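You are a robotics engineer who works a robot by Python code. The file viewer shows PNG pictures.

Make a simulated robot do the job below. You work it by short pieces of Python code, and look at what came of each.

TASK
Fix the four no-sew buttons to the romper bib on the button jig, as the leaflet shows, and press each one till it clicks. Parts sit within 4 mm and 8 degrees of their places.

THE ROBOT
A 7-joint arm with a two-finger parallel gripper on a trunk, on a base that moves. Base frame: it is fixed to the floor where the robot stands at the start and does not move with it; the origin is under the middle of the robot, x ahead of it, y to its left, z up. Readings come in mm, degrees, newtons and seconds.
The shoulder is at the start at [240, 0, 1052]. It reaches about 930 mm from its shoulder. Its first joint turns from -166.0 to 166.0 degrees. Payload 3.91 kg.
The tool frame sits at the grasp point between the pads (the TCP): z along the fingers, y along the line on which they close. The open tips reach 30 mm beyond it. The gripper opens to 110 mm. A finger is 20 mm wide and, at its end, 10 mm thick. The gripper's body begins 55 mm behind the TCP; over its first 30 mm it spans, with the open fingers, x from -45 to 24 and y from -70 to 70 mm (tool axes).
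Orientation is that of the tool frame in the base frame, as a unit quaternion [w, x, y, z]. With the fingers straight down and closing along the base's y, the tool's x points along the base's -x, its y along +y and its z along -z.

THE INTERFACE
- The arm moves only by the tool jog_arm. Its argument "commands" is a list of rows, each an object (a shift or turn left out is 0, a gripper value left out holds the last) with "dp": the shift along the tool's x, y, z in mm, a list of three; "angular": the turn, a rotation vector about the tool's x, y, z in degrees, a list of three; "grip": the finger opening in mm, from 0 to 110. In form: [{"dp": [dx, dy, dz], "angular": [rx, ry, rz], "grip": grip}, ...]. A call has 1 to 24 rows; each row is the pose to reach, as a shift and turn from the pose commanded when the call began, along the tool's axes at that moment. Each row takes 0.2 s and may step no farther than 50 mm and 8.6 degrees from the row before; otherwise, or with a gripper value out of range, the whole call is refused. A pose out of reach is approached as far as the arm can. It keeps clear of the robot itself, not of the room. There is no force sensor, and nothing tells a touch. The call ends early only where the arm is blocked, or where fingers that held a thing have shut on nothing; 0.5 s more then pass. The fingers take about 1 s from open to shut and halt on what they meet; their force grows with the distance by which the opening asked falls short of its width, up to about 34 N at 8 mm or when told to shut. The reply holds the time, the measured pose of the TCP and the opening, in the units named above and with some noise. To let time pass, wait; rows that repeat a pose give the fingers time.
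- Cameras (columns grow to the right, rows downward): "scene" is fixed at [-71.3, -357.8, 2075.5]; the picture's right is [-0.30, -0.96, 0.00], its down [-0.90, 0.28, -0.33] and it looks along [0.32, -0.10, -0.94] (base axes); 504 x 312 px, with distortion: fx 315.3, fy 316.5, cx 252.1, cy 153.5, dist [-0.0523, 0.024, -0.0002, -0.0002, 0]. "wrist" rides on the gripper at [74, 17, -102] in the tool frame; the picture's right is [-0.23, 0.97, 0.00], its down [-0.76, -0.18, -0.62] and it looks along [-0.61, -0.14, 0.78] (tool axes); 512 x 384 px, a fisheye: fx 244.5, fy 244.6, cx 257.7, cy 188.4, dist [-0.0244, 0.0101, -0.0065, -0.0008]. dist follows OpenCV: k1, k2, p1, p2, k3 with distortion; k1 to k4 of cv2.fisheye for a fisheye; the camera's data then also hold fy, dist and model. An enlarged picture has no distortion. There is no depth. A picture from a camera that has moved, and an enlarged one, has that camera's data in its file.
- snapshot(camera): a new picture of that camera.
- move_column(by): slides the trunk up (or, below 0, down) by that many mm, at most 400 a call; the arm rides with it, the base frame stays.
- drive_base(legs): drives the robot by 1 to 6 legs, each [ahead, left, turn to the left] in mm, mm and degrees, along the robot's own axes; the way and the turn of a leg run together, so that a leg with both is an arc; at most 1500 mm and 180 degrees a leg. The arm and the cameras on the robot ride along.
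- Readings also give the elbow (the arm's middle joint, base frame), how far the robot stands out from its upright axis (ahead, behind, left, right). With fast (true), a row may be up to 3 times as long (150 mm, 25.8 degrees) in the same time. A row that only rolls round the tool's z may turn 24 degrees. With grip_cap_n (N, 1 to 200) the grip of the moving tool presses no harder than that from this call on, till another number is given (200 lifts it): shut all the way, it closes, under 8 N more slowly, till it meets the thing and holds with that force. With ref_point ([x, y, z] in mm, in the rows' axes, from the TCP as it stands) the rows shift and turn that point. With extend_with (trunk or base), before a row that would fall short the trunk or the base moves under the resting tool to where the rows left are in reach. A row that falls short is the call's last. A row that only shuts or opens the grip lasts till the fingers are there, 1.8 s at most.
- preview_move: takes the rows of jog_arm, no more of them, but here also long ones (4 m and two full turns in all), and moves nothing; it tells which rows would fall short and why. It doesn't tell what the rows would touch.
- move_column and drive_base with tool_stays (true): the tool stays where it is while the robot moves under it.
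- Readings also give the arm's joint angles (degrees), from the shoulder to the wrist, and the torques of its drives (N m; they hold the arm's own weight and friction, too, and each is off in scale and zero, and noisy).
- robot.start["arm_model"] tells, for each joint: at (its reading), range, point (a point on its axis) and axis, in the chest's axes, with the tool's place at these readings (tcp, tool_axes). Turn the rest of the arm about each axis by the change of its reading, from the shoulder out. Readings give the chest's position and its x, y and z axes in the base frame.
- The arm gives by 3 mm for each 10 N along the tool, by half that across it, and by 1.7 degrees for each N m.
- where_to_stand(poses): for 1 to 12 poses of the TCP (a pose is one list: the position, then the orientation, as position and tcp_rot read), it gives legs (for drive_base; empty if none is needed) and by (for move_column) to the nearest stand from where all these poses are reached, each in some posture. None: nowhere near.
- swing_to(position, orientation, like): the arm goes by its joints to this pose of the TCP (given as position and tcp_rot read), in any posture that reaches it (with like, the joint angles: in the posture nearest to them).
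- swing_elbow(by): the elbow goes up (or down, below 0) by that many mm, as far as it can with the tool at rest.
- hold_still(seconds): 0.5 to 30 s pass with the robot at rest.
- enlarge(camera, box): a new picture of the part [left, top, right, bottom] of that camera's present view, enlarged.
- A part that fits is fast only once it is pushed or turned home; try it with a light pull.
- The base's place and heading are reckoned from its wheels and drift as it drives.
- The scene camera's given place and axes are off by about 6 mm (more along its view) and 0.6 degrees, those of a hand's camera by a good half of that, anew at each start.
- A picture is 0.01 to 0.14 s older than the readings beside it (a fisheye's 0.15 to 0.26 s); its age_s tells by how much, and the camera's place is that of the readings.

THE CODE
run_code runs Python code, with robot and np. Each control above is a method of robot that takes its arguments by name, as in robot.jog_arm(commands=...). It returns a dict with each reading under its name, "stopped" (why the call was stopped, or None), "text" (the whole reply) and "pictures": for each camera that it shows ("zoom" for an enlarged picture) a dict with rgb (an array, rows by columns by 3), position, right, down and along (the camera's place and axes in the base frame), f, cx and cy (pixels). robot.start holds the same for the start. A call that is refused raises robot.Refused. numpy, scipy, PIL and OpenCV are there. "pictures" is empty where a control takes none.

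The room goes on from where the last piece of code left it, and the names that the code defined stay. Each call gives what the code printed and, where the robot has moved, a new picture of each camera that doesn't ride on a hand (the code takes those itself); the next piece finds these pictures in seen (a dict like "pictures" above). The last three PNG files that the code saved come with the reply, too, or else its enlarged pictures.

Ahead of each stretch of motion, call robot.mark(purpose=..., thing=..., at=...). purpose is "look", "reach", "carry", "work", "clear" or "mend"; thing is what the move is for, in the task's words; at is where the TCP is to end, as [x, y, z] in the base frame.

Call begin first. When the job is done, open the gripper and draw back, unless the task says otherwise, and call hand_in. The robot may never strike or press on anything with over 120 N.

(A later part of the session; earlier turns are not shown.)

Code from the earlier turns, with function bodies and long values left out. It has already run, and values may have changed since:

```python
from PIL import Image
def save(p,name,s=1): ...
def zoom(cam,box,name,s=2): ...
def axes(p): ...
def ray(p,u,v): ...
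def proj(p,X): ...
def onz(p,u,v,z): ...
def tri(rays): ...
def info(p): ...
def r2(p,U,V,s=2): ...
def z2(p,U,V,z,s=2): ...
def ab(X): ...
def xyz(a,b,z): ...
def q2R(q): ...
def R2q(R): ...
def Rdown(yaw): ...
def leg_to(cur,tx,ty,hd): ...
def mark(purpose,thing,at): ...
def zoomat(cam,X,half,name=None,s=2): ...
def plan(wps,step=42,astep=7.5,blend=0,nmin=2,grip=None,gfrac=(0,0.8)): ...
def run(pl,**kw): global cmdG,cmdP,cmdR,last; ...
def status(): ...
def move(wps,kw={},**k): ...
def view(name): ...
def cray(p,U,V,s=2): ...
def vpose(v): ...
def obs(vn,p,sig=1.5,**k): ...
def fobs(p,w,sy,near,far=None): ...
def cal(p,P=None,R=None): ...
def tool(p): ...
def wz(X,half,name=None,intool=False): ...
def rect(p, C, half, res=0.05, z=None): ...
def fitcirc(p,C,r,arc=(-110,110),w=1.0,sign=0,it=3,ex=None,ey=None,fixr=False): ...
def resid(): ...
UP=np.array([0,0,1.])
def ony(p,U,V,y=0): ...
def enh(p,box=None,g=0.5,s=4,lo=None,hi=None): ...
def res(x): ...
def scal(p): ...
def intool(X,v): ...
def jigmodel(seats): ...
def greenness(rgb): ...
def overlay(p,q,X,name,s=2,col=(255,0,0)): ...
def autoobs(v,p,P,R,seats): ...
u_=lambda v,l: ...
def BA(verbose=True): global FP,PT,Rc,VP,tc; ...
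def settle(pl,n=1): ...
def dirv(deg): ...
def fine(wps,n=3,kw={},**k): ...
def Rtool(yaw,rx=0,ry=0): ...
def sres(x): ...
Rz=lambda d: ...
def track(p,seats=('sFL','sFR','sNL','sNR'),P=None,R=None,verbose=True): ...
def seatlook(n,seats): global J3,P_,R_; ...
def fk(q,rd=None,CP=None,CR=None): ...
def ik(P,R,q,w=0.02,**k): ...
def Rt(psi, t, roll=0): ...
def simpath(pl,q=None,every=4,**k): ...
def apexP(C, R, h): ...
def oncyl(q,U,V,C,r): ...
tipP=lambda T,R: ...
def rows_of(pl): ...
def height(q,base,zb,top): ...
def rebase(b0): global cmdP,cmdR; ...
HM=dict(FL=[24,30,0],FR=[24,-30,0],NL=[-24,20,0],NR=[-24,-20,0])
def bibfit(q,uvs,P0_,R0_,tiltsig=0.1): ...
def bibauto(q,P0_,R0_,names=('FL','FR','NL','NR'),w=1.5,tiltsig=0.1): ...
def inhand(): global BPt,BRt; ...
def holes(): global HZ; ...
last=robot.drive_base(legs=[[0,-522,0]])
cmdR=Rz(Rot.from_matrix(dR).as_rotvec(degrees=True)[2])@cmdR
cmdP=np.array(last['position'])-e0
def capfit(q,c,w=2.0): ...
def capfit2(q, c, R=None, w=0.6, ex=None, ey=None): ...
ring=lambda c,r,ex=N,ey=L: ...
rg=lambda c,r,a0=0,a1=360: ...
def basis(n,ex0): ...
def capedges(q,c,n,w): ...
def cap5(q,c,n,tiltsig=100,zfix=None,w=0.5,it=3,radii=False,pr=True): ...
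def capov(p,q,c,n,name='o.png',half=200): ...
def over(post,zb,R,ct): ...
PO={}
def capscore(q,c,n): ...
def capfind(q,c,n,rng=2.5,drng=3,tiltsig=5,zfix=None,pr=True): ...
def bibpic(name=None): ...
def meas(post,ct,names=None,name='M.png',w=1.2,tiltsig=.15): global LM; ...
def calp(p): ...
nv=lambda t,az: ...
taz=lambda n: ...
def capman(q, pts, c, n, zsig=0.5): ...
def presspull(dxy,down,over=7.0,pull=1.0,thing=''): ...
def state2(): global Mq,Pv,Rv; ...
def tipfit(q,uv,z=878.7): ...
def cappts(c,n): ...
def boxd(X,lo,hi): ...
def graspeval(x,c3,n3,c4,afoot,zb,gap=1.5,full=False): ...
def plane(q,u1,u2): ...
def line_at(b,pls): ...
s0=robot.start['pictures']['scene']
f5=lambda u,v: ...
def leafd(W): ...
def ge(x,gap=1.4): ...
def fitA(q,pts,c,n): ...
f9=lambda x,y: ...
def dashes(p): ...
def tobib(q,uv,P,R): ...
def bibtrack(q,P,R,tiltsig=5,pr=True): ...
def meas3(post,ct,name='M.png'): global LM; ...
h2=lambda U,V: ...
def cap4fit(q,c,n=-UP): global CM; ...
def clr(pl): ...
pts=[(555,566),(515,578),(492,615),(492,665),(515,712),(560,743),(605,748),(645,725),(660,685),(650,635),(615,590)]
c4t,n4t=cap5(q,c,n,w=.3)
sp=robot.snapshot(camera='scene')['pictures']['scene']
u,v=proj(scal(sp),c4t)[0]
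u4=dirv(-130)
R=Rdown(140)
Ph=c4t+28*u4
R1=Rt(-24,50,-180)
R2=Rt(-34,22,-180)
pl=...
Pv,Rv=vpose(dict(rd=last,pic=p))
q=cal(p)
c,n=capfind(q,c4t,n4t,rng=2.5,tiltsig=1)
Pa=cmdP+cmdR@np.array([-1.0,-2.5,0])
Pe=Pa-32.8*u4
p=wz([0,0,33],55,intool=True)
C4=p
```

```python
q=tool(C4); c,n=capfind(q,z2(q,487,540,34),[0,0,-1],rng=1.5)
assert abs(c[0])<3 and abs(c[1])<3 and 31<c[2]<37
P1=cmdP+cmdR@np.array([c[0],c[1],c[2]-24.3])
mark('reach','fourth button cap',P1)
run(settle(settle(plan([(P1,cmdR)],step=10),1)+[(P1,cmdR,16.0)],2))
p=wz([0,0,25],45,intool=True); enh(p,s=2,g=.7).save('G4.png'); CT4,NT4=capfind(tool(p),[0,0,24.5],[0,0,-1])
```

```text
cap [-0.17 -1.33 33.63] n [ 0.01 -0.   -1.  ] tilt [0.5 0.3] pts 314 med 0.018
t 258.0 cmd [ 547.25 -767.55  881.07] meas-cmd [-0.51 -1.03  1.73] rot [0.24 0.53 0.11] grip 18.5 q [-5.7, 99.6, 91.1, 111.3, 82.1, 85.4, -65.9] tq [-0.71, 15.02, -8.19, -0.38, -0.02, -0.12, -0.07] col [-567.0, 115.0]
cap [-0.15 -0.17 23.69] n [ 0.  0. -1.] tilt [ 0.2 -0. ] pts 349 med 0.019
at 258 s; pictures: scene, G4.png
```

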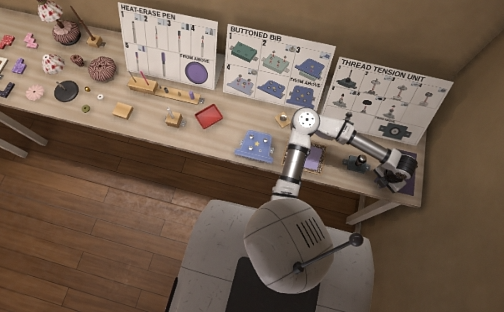

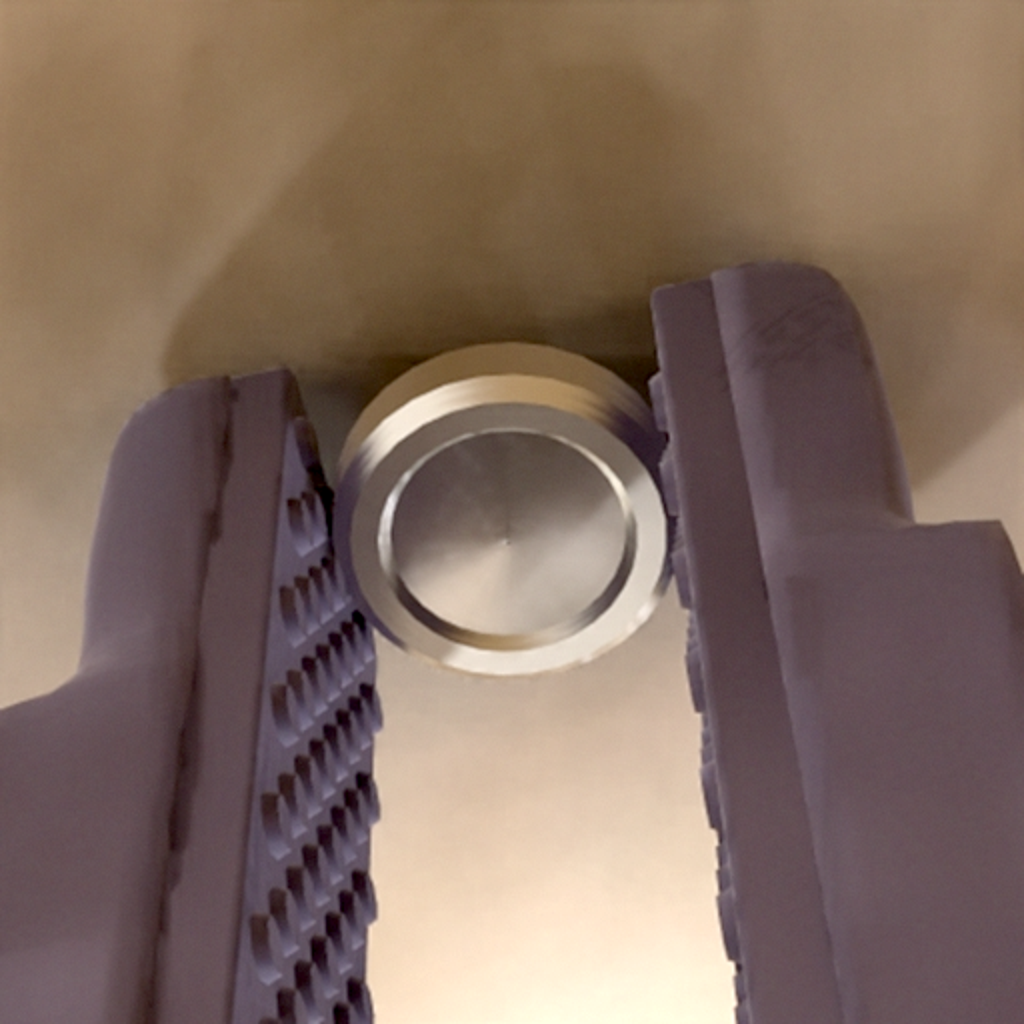

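```python
R=Rdown(172); postNR=xyz(561.2,-274.6,878.5)
Pt=over(postNR,871.9,R,CT4); Ph=over(postNR+xyz(1.2,.5,0),898,R,CT4)
mark('carry','fourth button cap',Pt)
pl=plan([(cmdP+45*UP,cmdR),(xyz(548,-690,985),Rdown(146)),(xyz(558,-340,968),Rdown(170)),(Ph,R)],blend=25,grip=10,gfrac=(.4,1)); simpath(pl); print(clr(pl).min(0))
run(settle(pl,3))
PO['NR']=np.array([-.94,-1.4,5.2])
d,ct=meas3('NR',CT4)
p,q,Pv,Rv,Pb2,Rb2=LM
E=Pb2+Rb2@np.array(HM['NR'],float); p=wz(E+3*UP,20); enh(p,s=2,g=.7).save('NR.png'); Z2=cal(p,Pv,Rv)
print(proj(Z2,E)*2, proj(Z2,E+Rb2@PO['NR'])*2)
```

```text
0 [ -6. 100.  90. 111.  81.  86. -65.] 0.0 elbow [ 608. -411. 1115.]
4 [-23. 106.  77. 121.  70.  93. -68.] 0.0 elbow [ 584. -311. 1157.]
8 [-52. 100.  70. 135.  69.  96. -65.] 0.0 elbow [ 498. -154. 1129.]
12 [-79.  92.  69. 136.  73. 103. -50.] 0.0 elbow [ 354.  -62. 1081.]
15 [-89.  88.  74. 134.  80. 103. -38.] 0.0 elbow [ 294.  -48. 1049.]
[ 93.78  31.58  77.24 129.65]
t 261.9 cmd [ 562.52 -274.29  931.69] meas-cmd [-0.77 -0.1  -2.39] rot [0.15 0.43 0.12] grip 17.8 q [-91.8, 94.8, 77.0, 134.3, 77.8, 95.5, -36.3] tq [-0.52, 12.15, -7.54, -0.81, -0.05, -0.1, -0.15] col [-567.0, 115.0]
bib [ 587.74 -252.97  873.08] yaw -1.0 pitch,roll [-0.07  0.02] n 63 90 rms px 0.08
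cap [-0.15 -0.17 23.7 ] n [ 0.01  0.   -1.  ] tilt [ 0.3 -0. ] pts 292 med 0.019
tip [ 562.43 -273.93  878.3 ] shank [ 560.93 -274.02  896.16] diff [  1.5    0.08 -17.86] cap top rel eyelet [-2.51 -1.53 33.06] cap tilt (0.3, -146.0)
[[511.27 485.6 ]] [[549.61 546.12]]
at 262 s; pictures: scene, M.png, NR.png
```

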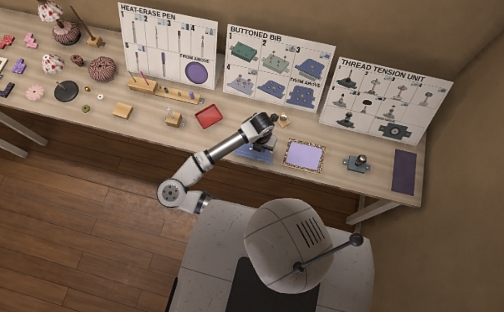

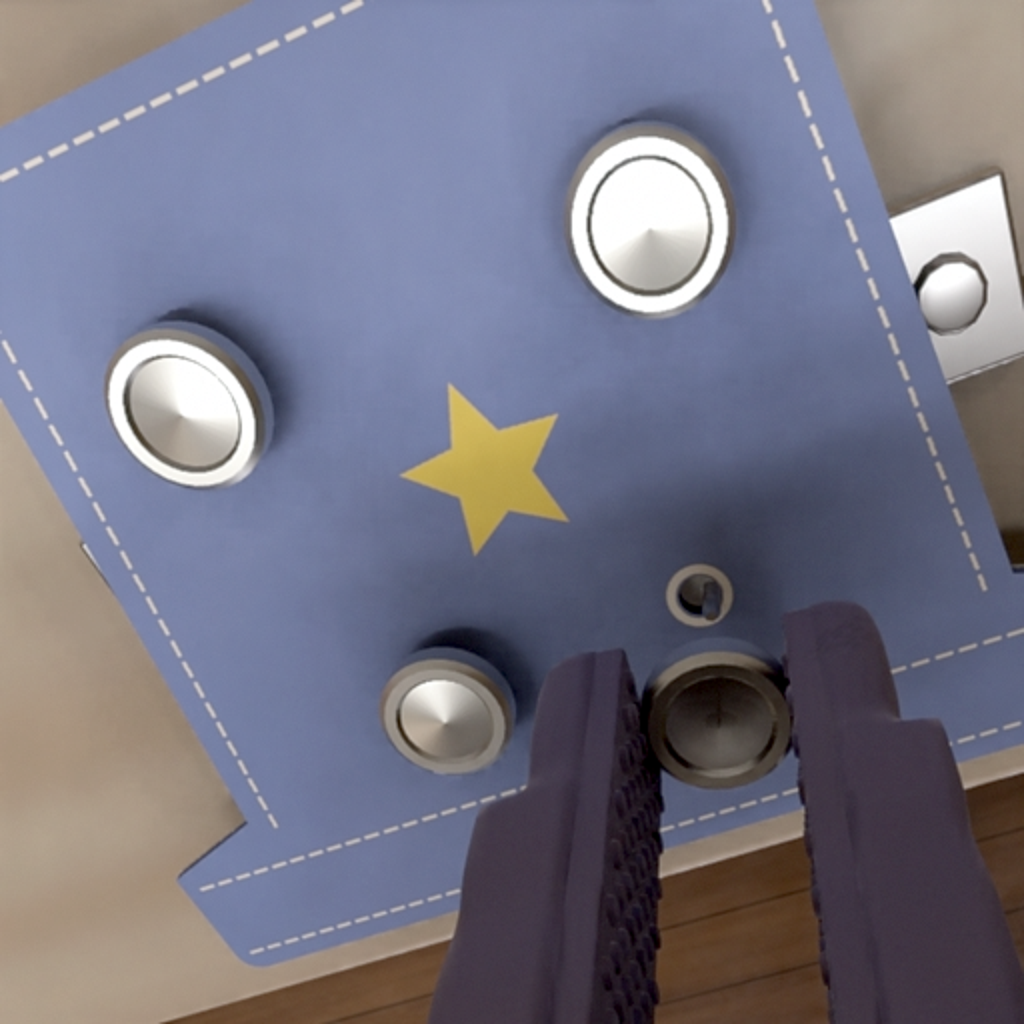

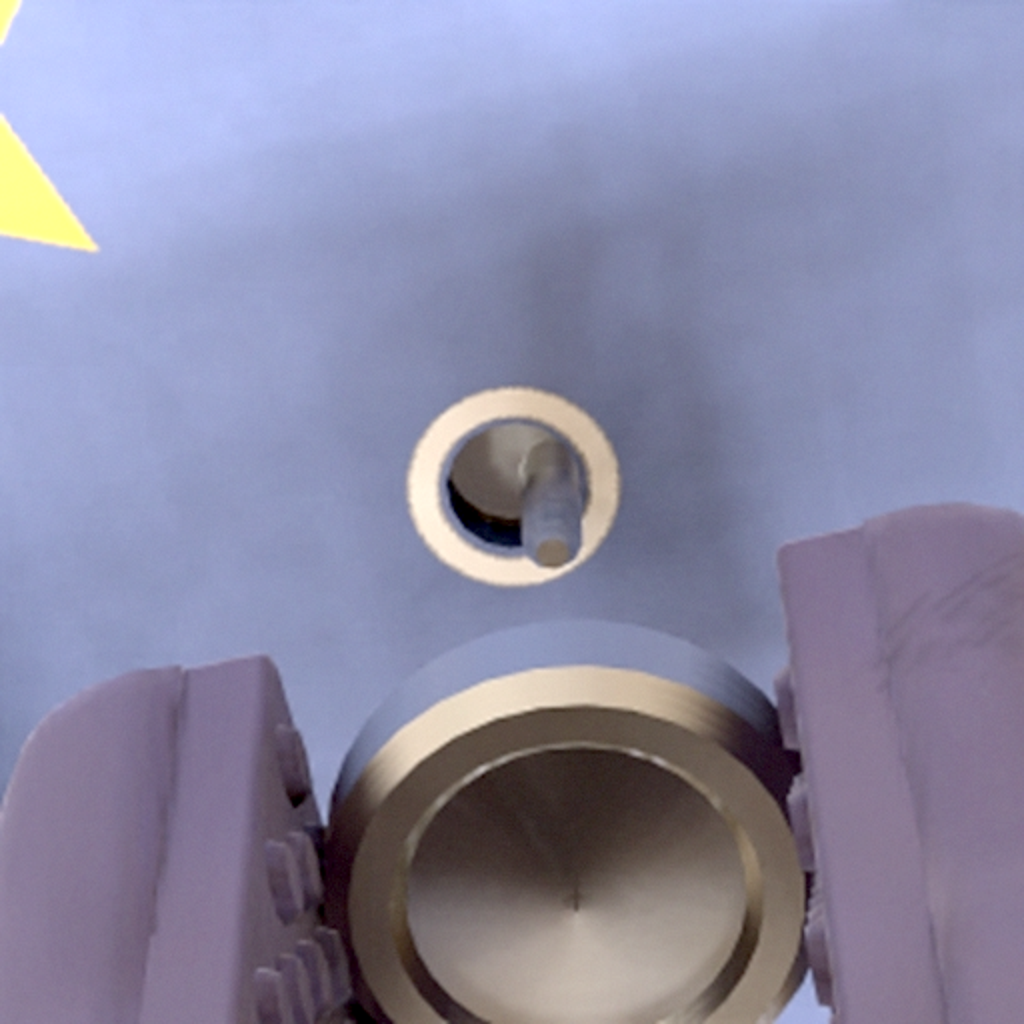

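```python
def capsall(names):
    p,q,Pv,Rv,Pb2,Rb2=LM
    for k in names:
        E=Pb2+Rb2@np.array(HM[k],float); p3=wz(E+8*UP,42); c,n=capfind(cal(p3,Pv,Rv),E+8.6*UP,UP,tiltsig=2,pr=False); print(k,Rb2.T@(c-E),taz(n))
capsall(('FL','FR','NL'))
PO['NR']=np.array([-1.05,-1.5,5.2])
fine([(cmdP+d+xyz(-.1,-.1,3.2),cmdR)],step=12,n=3)
d,ct=meas3('NR',ct)
```

```text
FL [-0.65 -0.29  8.44] (0.4, -66.3)
FR [-1.41 -0.95  8.51] (0.4, -65.3)
NL [-2.2  -0.32  8.46] (0.1, -158.4)
t 263.2 cmd [ 563.92 -274.31  917.03] meas-cmd [-0.94 -0.97 -1.43] rot [0.15 0.43 0.12] grip 17.8 q [-91.5, 94.0, 79.2, 134.4, 79.9, 94.5, -36.4] tq [-1.42, 11.64, -6.98, -0.46, -0.04, -0.1, -0.03] col [-567.0, 115.0]
bib [ 587.33 -253.63  873.53] yaw -1.01 pitch,roll [-0.07 -0.  ] n 56 75 rms px 0.09
cap [-0.15 -0.17 23.71] n [ 0.  0. -1.] tilt [ 0.2 -0.1] pts 317 med 0.02
tip [ 561.91 -274.69  878.76] shank [ 563.18 -275.21  882.72] diff [-1.27  0.52 -3.96] cap top rel eyelet [ 0.16 -2.04 19.16] cap tilt (0.3, -145.8)
at 263 s; pictures: scene, M.png
```

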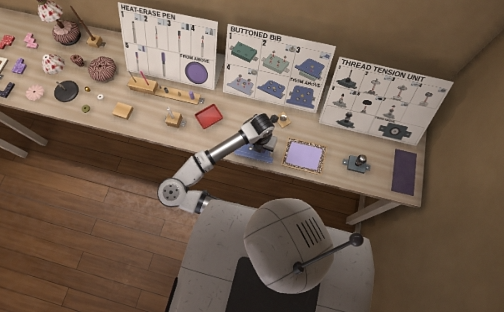

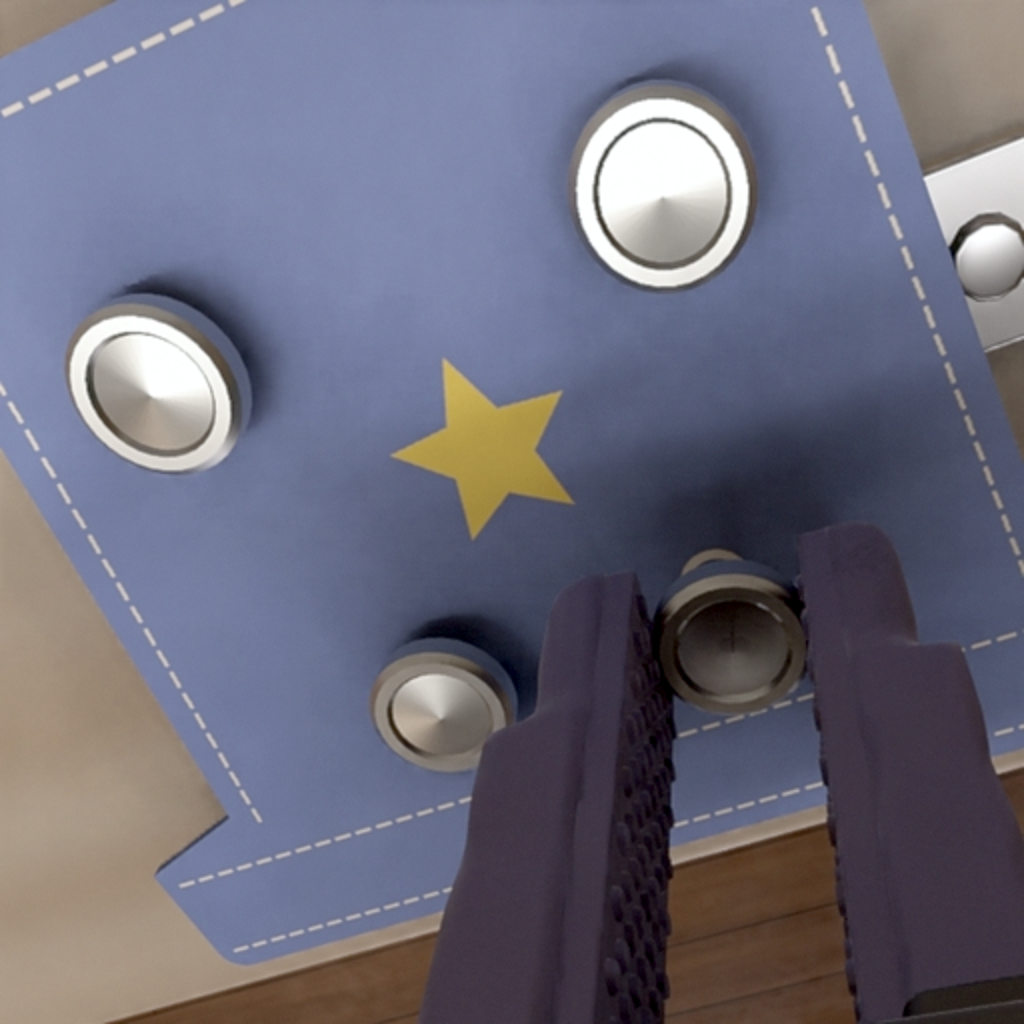

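```python
P0_=cmdP.copy(); dxy=xyz(-1.0,.55,0); R=cmdR.copy(); Ps=P0_+dxy-10.65*UP
mark('work','fourth button cap',Ps)
pl=[(P0_+dxy-z*UP,R,None) for z in np.linspace(1,18.2,6)]
pl=settle(pl,2)+[(Ps-3.5*UP,R,None),(Ps+.2*UP,R,None)]
run(settle(pl,3))
d,ct=meas3('NR',ct)
```

```text
t 265.9 cmd [ 562.92 -273.76  906.58] meas-cmd [-0.3  -0.92 -1.18] rot [0.15 0.43 0.12] grip 17.8 q [-91.8, 93.5, 80.7, 135.0, 81.3, 93.8, -36.4] tq [-0.6, 12.05, -6.85, -0.49, 0.09, -0.13, -0.06] col [-567.0, 115.0]
bib [ 588.04 -253.71  873.9 ] yaw -0.8 pitch,roll [-0.92 -0.52] n 48 62 rms px 0.08
cap [-0.21 -0.18 22.56] n [ 0.01 -0.   -1.  ] tilt [0.7 0.2] pts 321 med 0.019
tip [ 562.78 -274.81  879.7 ] shank [ 562.03 -274.83  873.14] diff [0.75 0.02 6.56] cap top rel eyelet [-1.81 -1.58  8.63] cap tilt (0.3, -21.9)
at 266 s; pictures: scene, M.png
```

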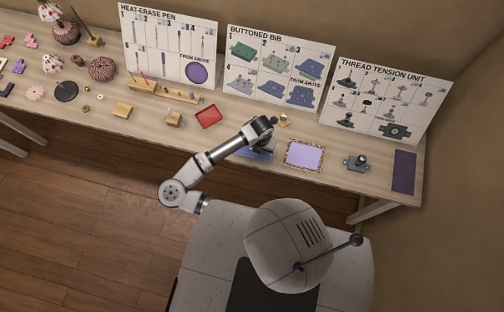

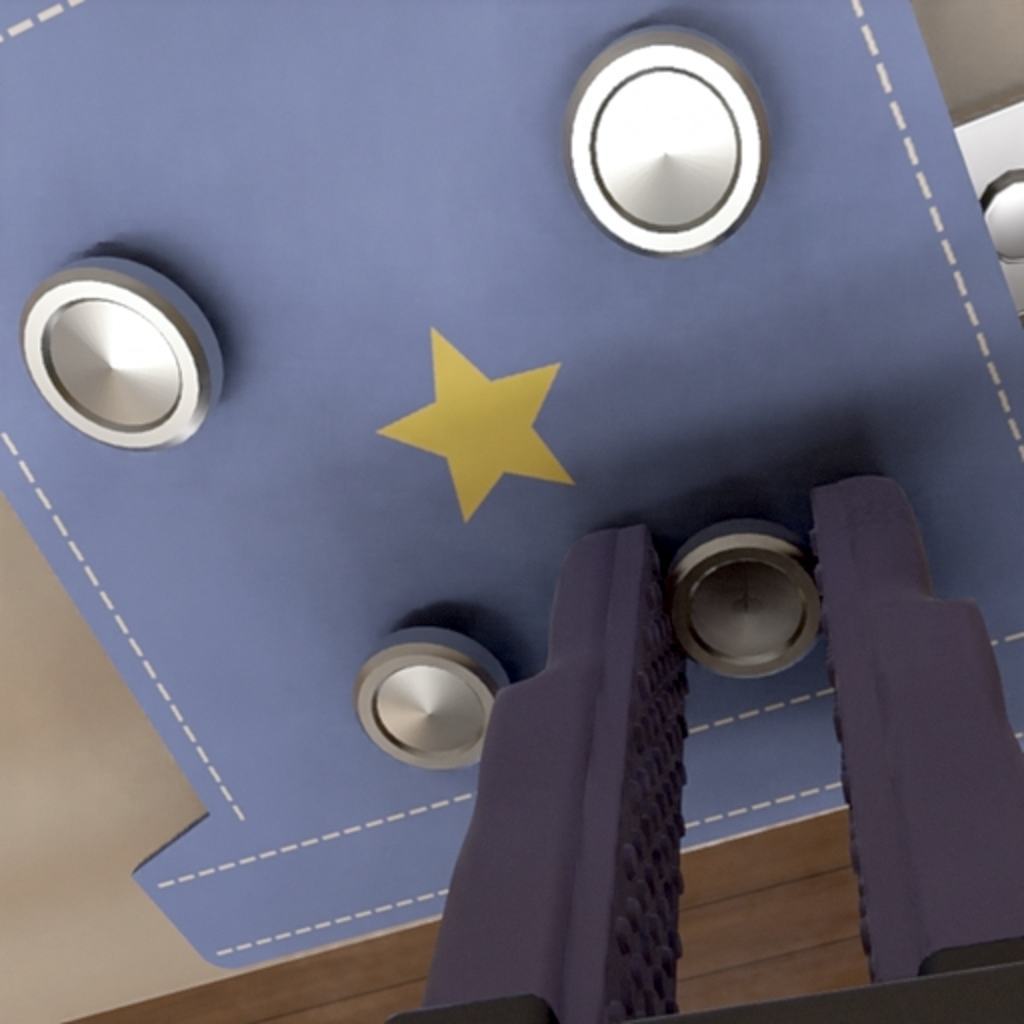

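```python
P1=cmdP-2.0*UP; R=cmdR.copy()
run(settle([(P1,R,None)],1))
mark('clear','fourth button cap',P1+xyz(-15,0,110))
run(settle([(P1,R,26.)],1))
d,ct=meas3('NR',ct); capsall(('FL','FR'))
```

```text
t 266.4 cmd [ 562.92 -273.76  904.58] meas-cmd [-0.5  -1.16 -1.08] rot [0.15 0.43 0.12] grip 17.8 q [-91.8, 93.3, 81.0, 135.0, 81.6, 93.6, -36.4] tq [-0.56, 12.22, -7.63, 0.15, 0.02, -0.24, -0.06] col [-567.0, 115.0]
t 267.2 cmd [ 562.92 -273.76  904.58] meas-cmd [-1.24 -0.33 -0.28] rot [0.15 0.43 0.12] grip 25.7 q [-92.0, 93.3, 80.9, 135.2, 81.6, 93.6, -36.5] tq [-1.21, 12.13, -7.13, -0.58, -0.05, -0.14, -0.11] col [-567.0, 115.0]
bib [ 587.74 -253.36  872.78] yaw -0.76 pitch,roll [-0.09  0.04] n 48 60 rms px 0.08
cap [ 0.07 -0.25 22.53] n [ 0.01 -0.   -1.  ] tilt [0.4 0.2] pts 331 med 0.013
tip [ 562.42 -274.53  878.  ] shank [ 561.18 -274.5   871.44] diff [ 1.24 -0.03  6.56] cap top rel eyelet [-2.31 -1.49  8.64] cap tilt (0.1, -135.8)
FL [-0.52  0.07  8.6 ] (0.1, -22.0)
FR [-1.6  -0.66  8.72] (0.4, -60.7)
at 267 s; pictures: scene, M.png
```

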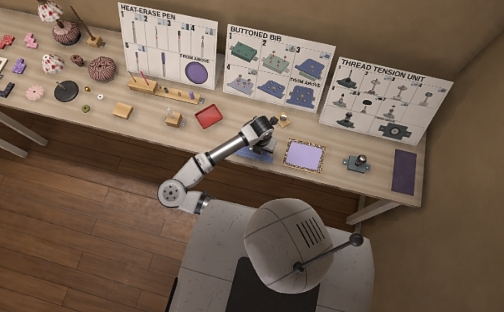

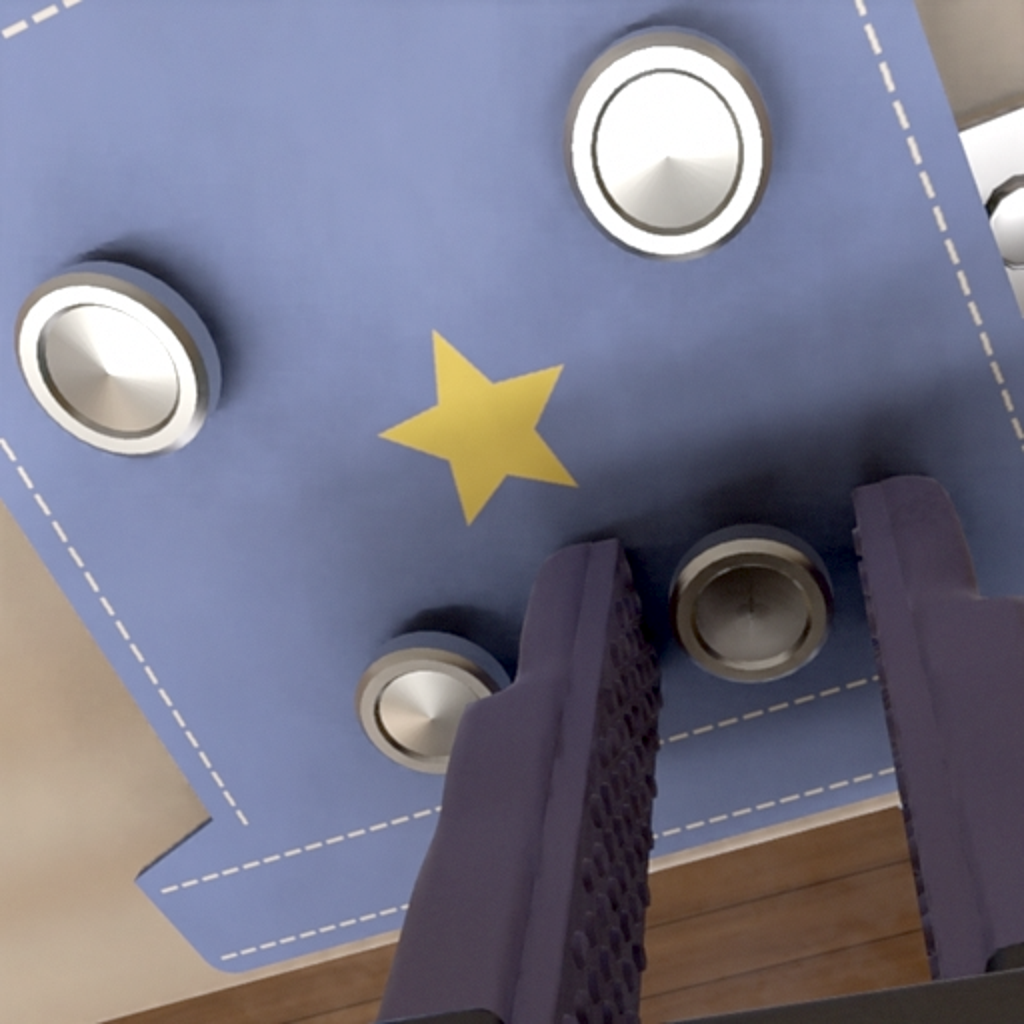

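```python
Pe=xyz(550,-150,1015)
mark('clear','romper bib with its four buttons',Pe)
pl=plan([(cmdP+55*UP,cmdR),(Pe,cmdR)],blend=18,grip=70,gfrac=(.45,1)); simpath(pl)
run(settle(pl,2))
zoom('scene',[232,125,282,168],'S.png')
zoom('scene',[215,20,345,115],'a.png')
p=wz(xyz(587,-254,876),60); enh(p,s=2,g=.7).save('M.png'); Pv,Rv=vpose(dict(rd=last,pic=p))
try: bibtrack(cal(p),*LM[4:6])
except Exception as e: print(e)
```

```text
0 [-92.  94.  79. 134.  80.  95. -36.] 0.0 elbow [ 281.  -50. 1084.]
4 [-99.  97.  68. 123.  72. 104. -20.] 0.0 elbow [ 231.  -52. 1108.]
6 [-101.   97.   67.  118.   72.  106.  -14.] 0.0 elbow [ 219.  -53. 1110.]
t 269.1 cmd [ 550. -150. 1015.] meas-cmd [-2.38 -0.67 -2.7 ] rot [-0.03  0.25 -0.1 ] grip 69.5 q [-104.9, 105.1, 71.9, 119.3, 67.8, 97.4, -10.8] tq [0.12, 13.84, -7.53, -1.38, 0.13, -0.14, -0.05] col [-567.0, 115.0]
bib [ 587.76 -252.94  872.71] yaw -0.66 pitch,roll [-0.01  0.  ] n 100 140 rms px 0.08
at 269 s; pictures: scene, S.png, a.png, M.png
```

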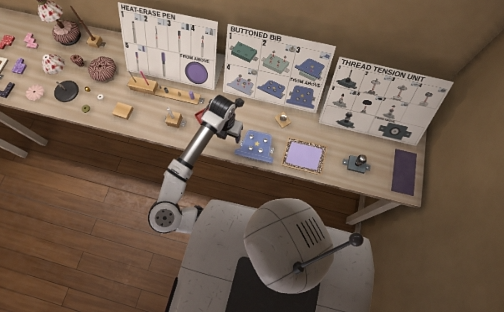

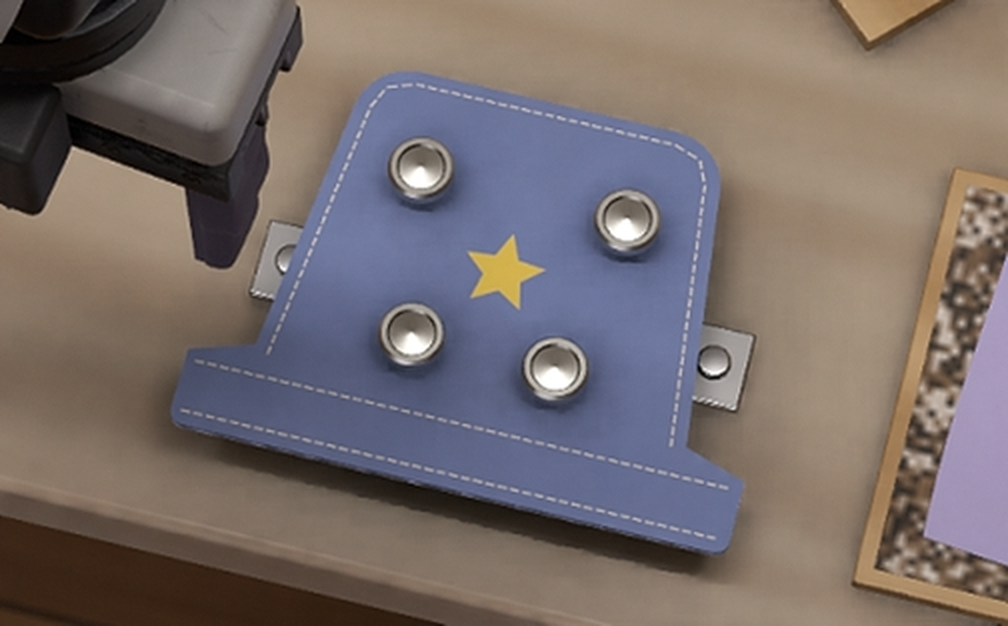

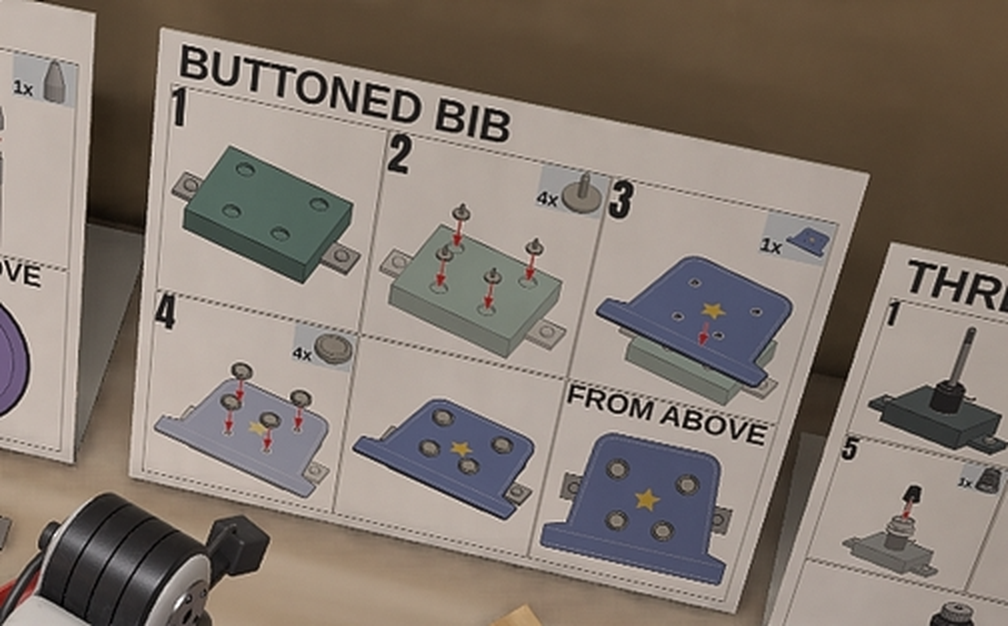

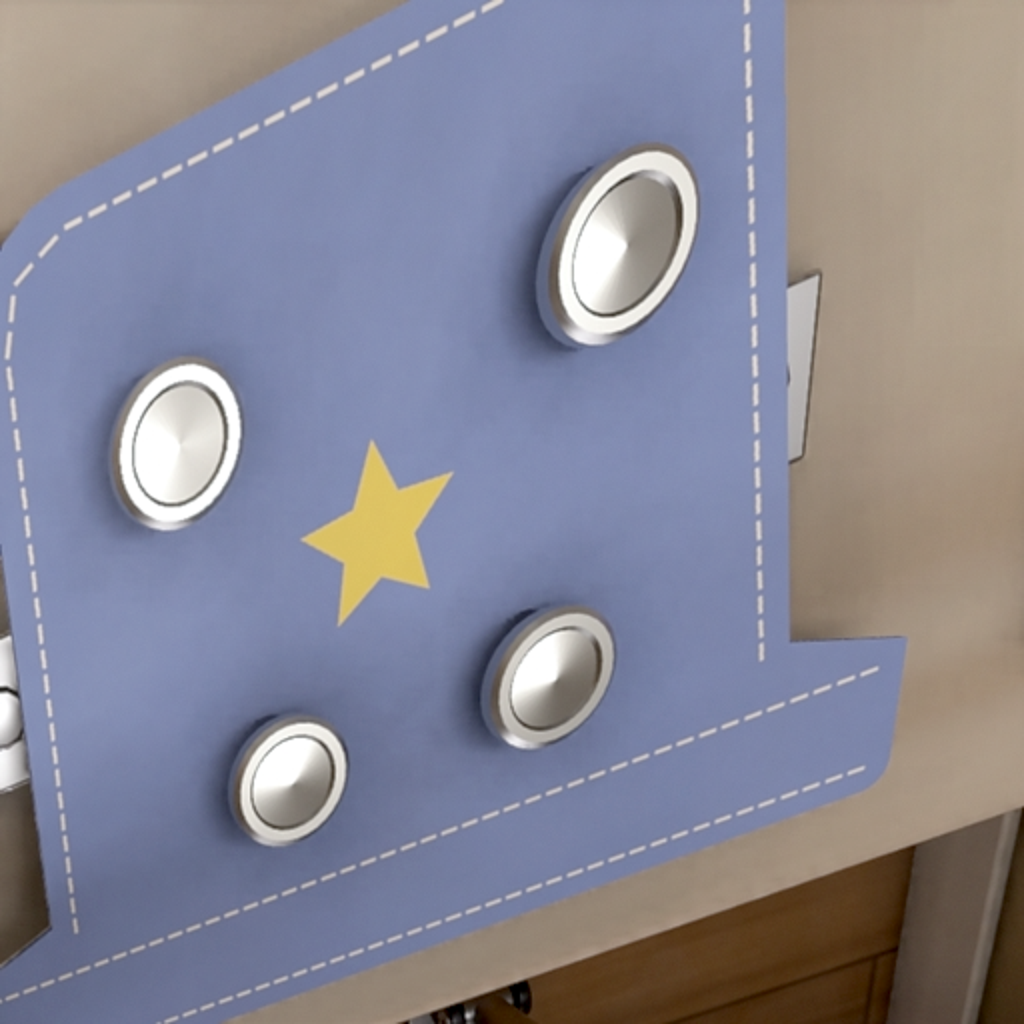

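```python
sp=robot.snapshot(camera='scene')['pictures']['scene']
a=s0['rgb'][:215].astype(float); b=sp['rgb'][:215].astype(float); df=np.clip(np.abs(a-b*a.mean()/b.mean())*3,0,255)
Image.fromarray(np.vstack([a,b,df]).astype(np.uint8)).resize((1008,1290),Image.BICUBIC).save('b.png')
```

```text
at 269 s; pictures: b.png
```

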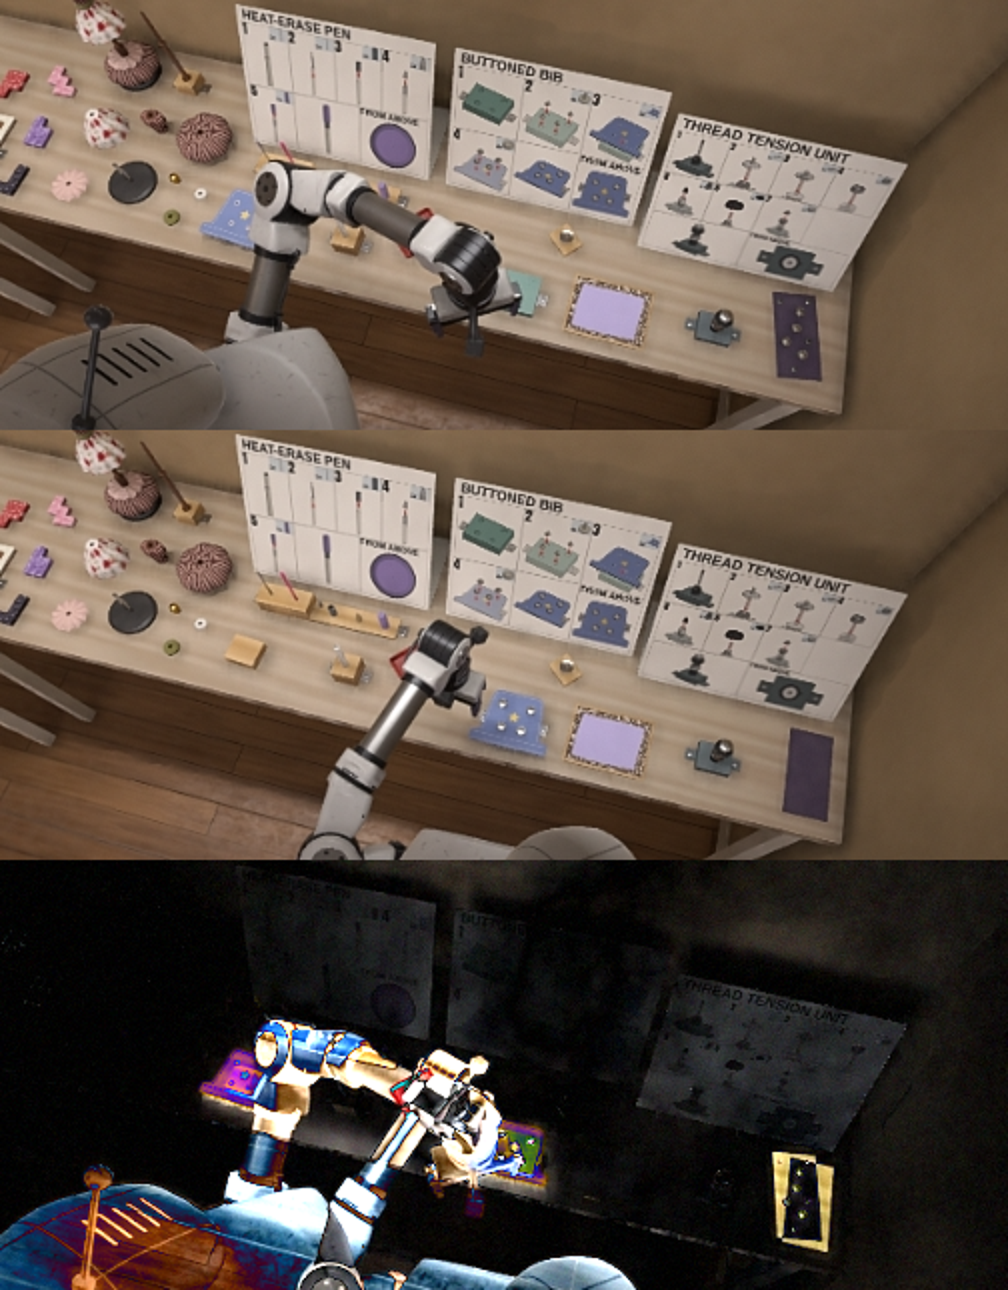

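Request:
hand_in()

```text
Handed in.
```

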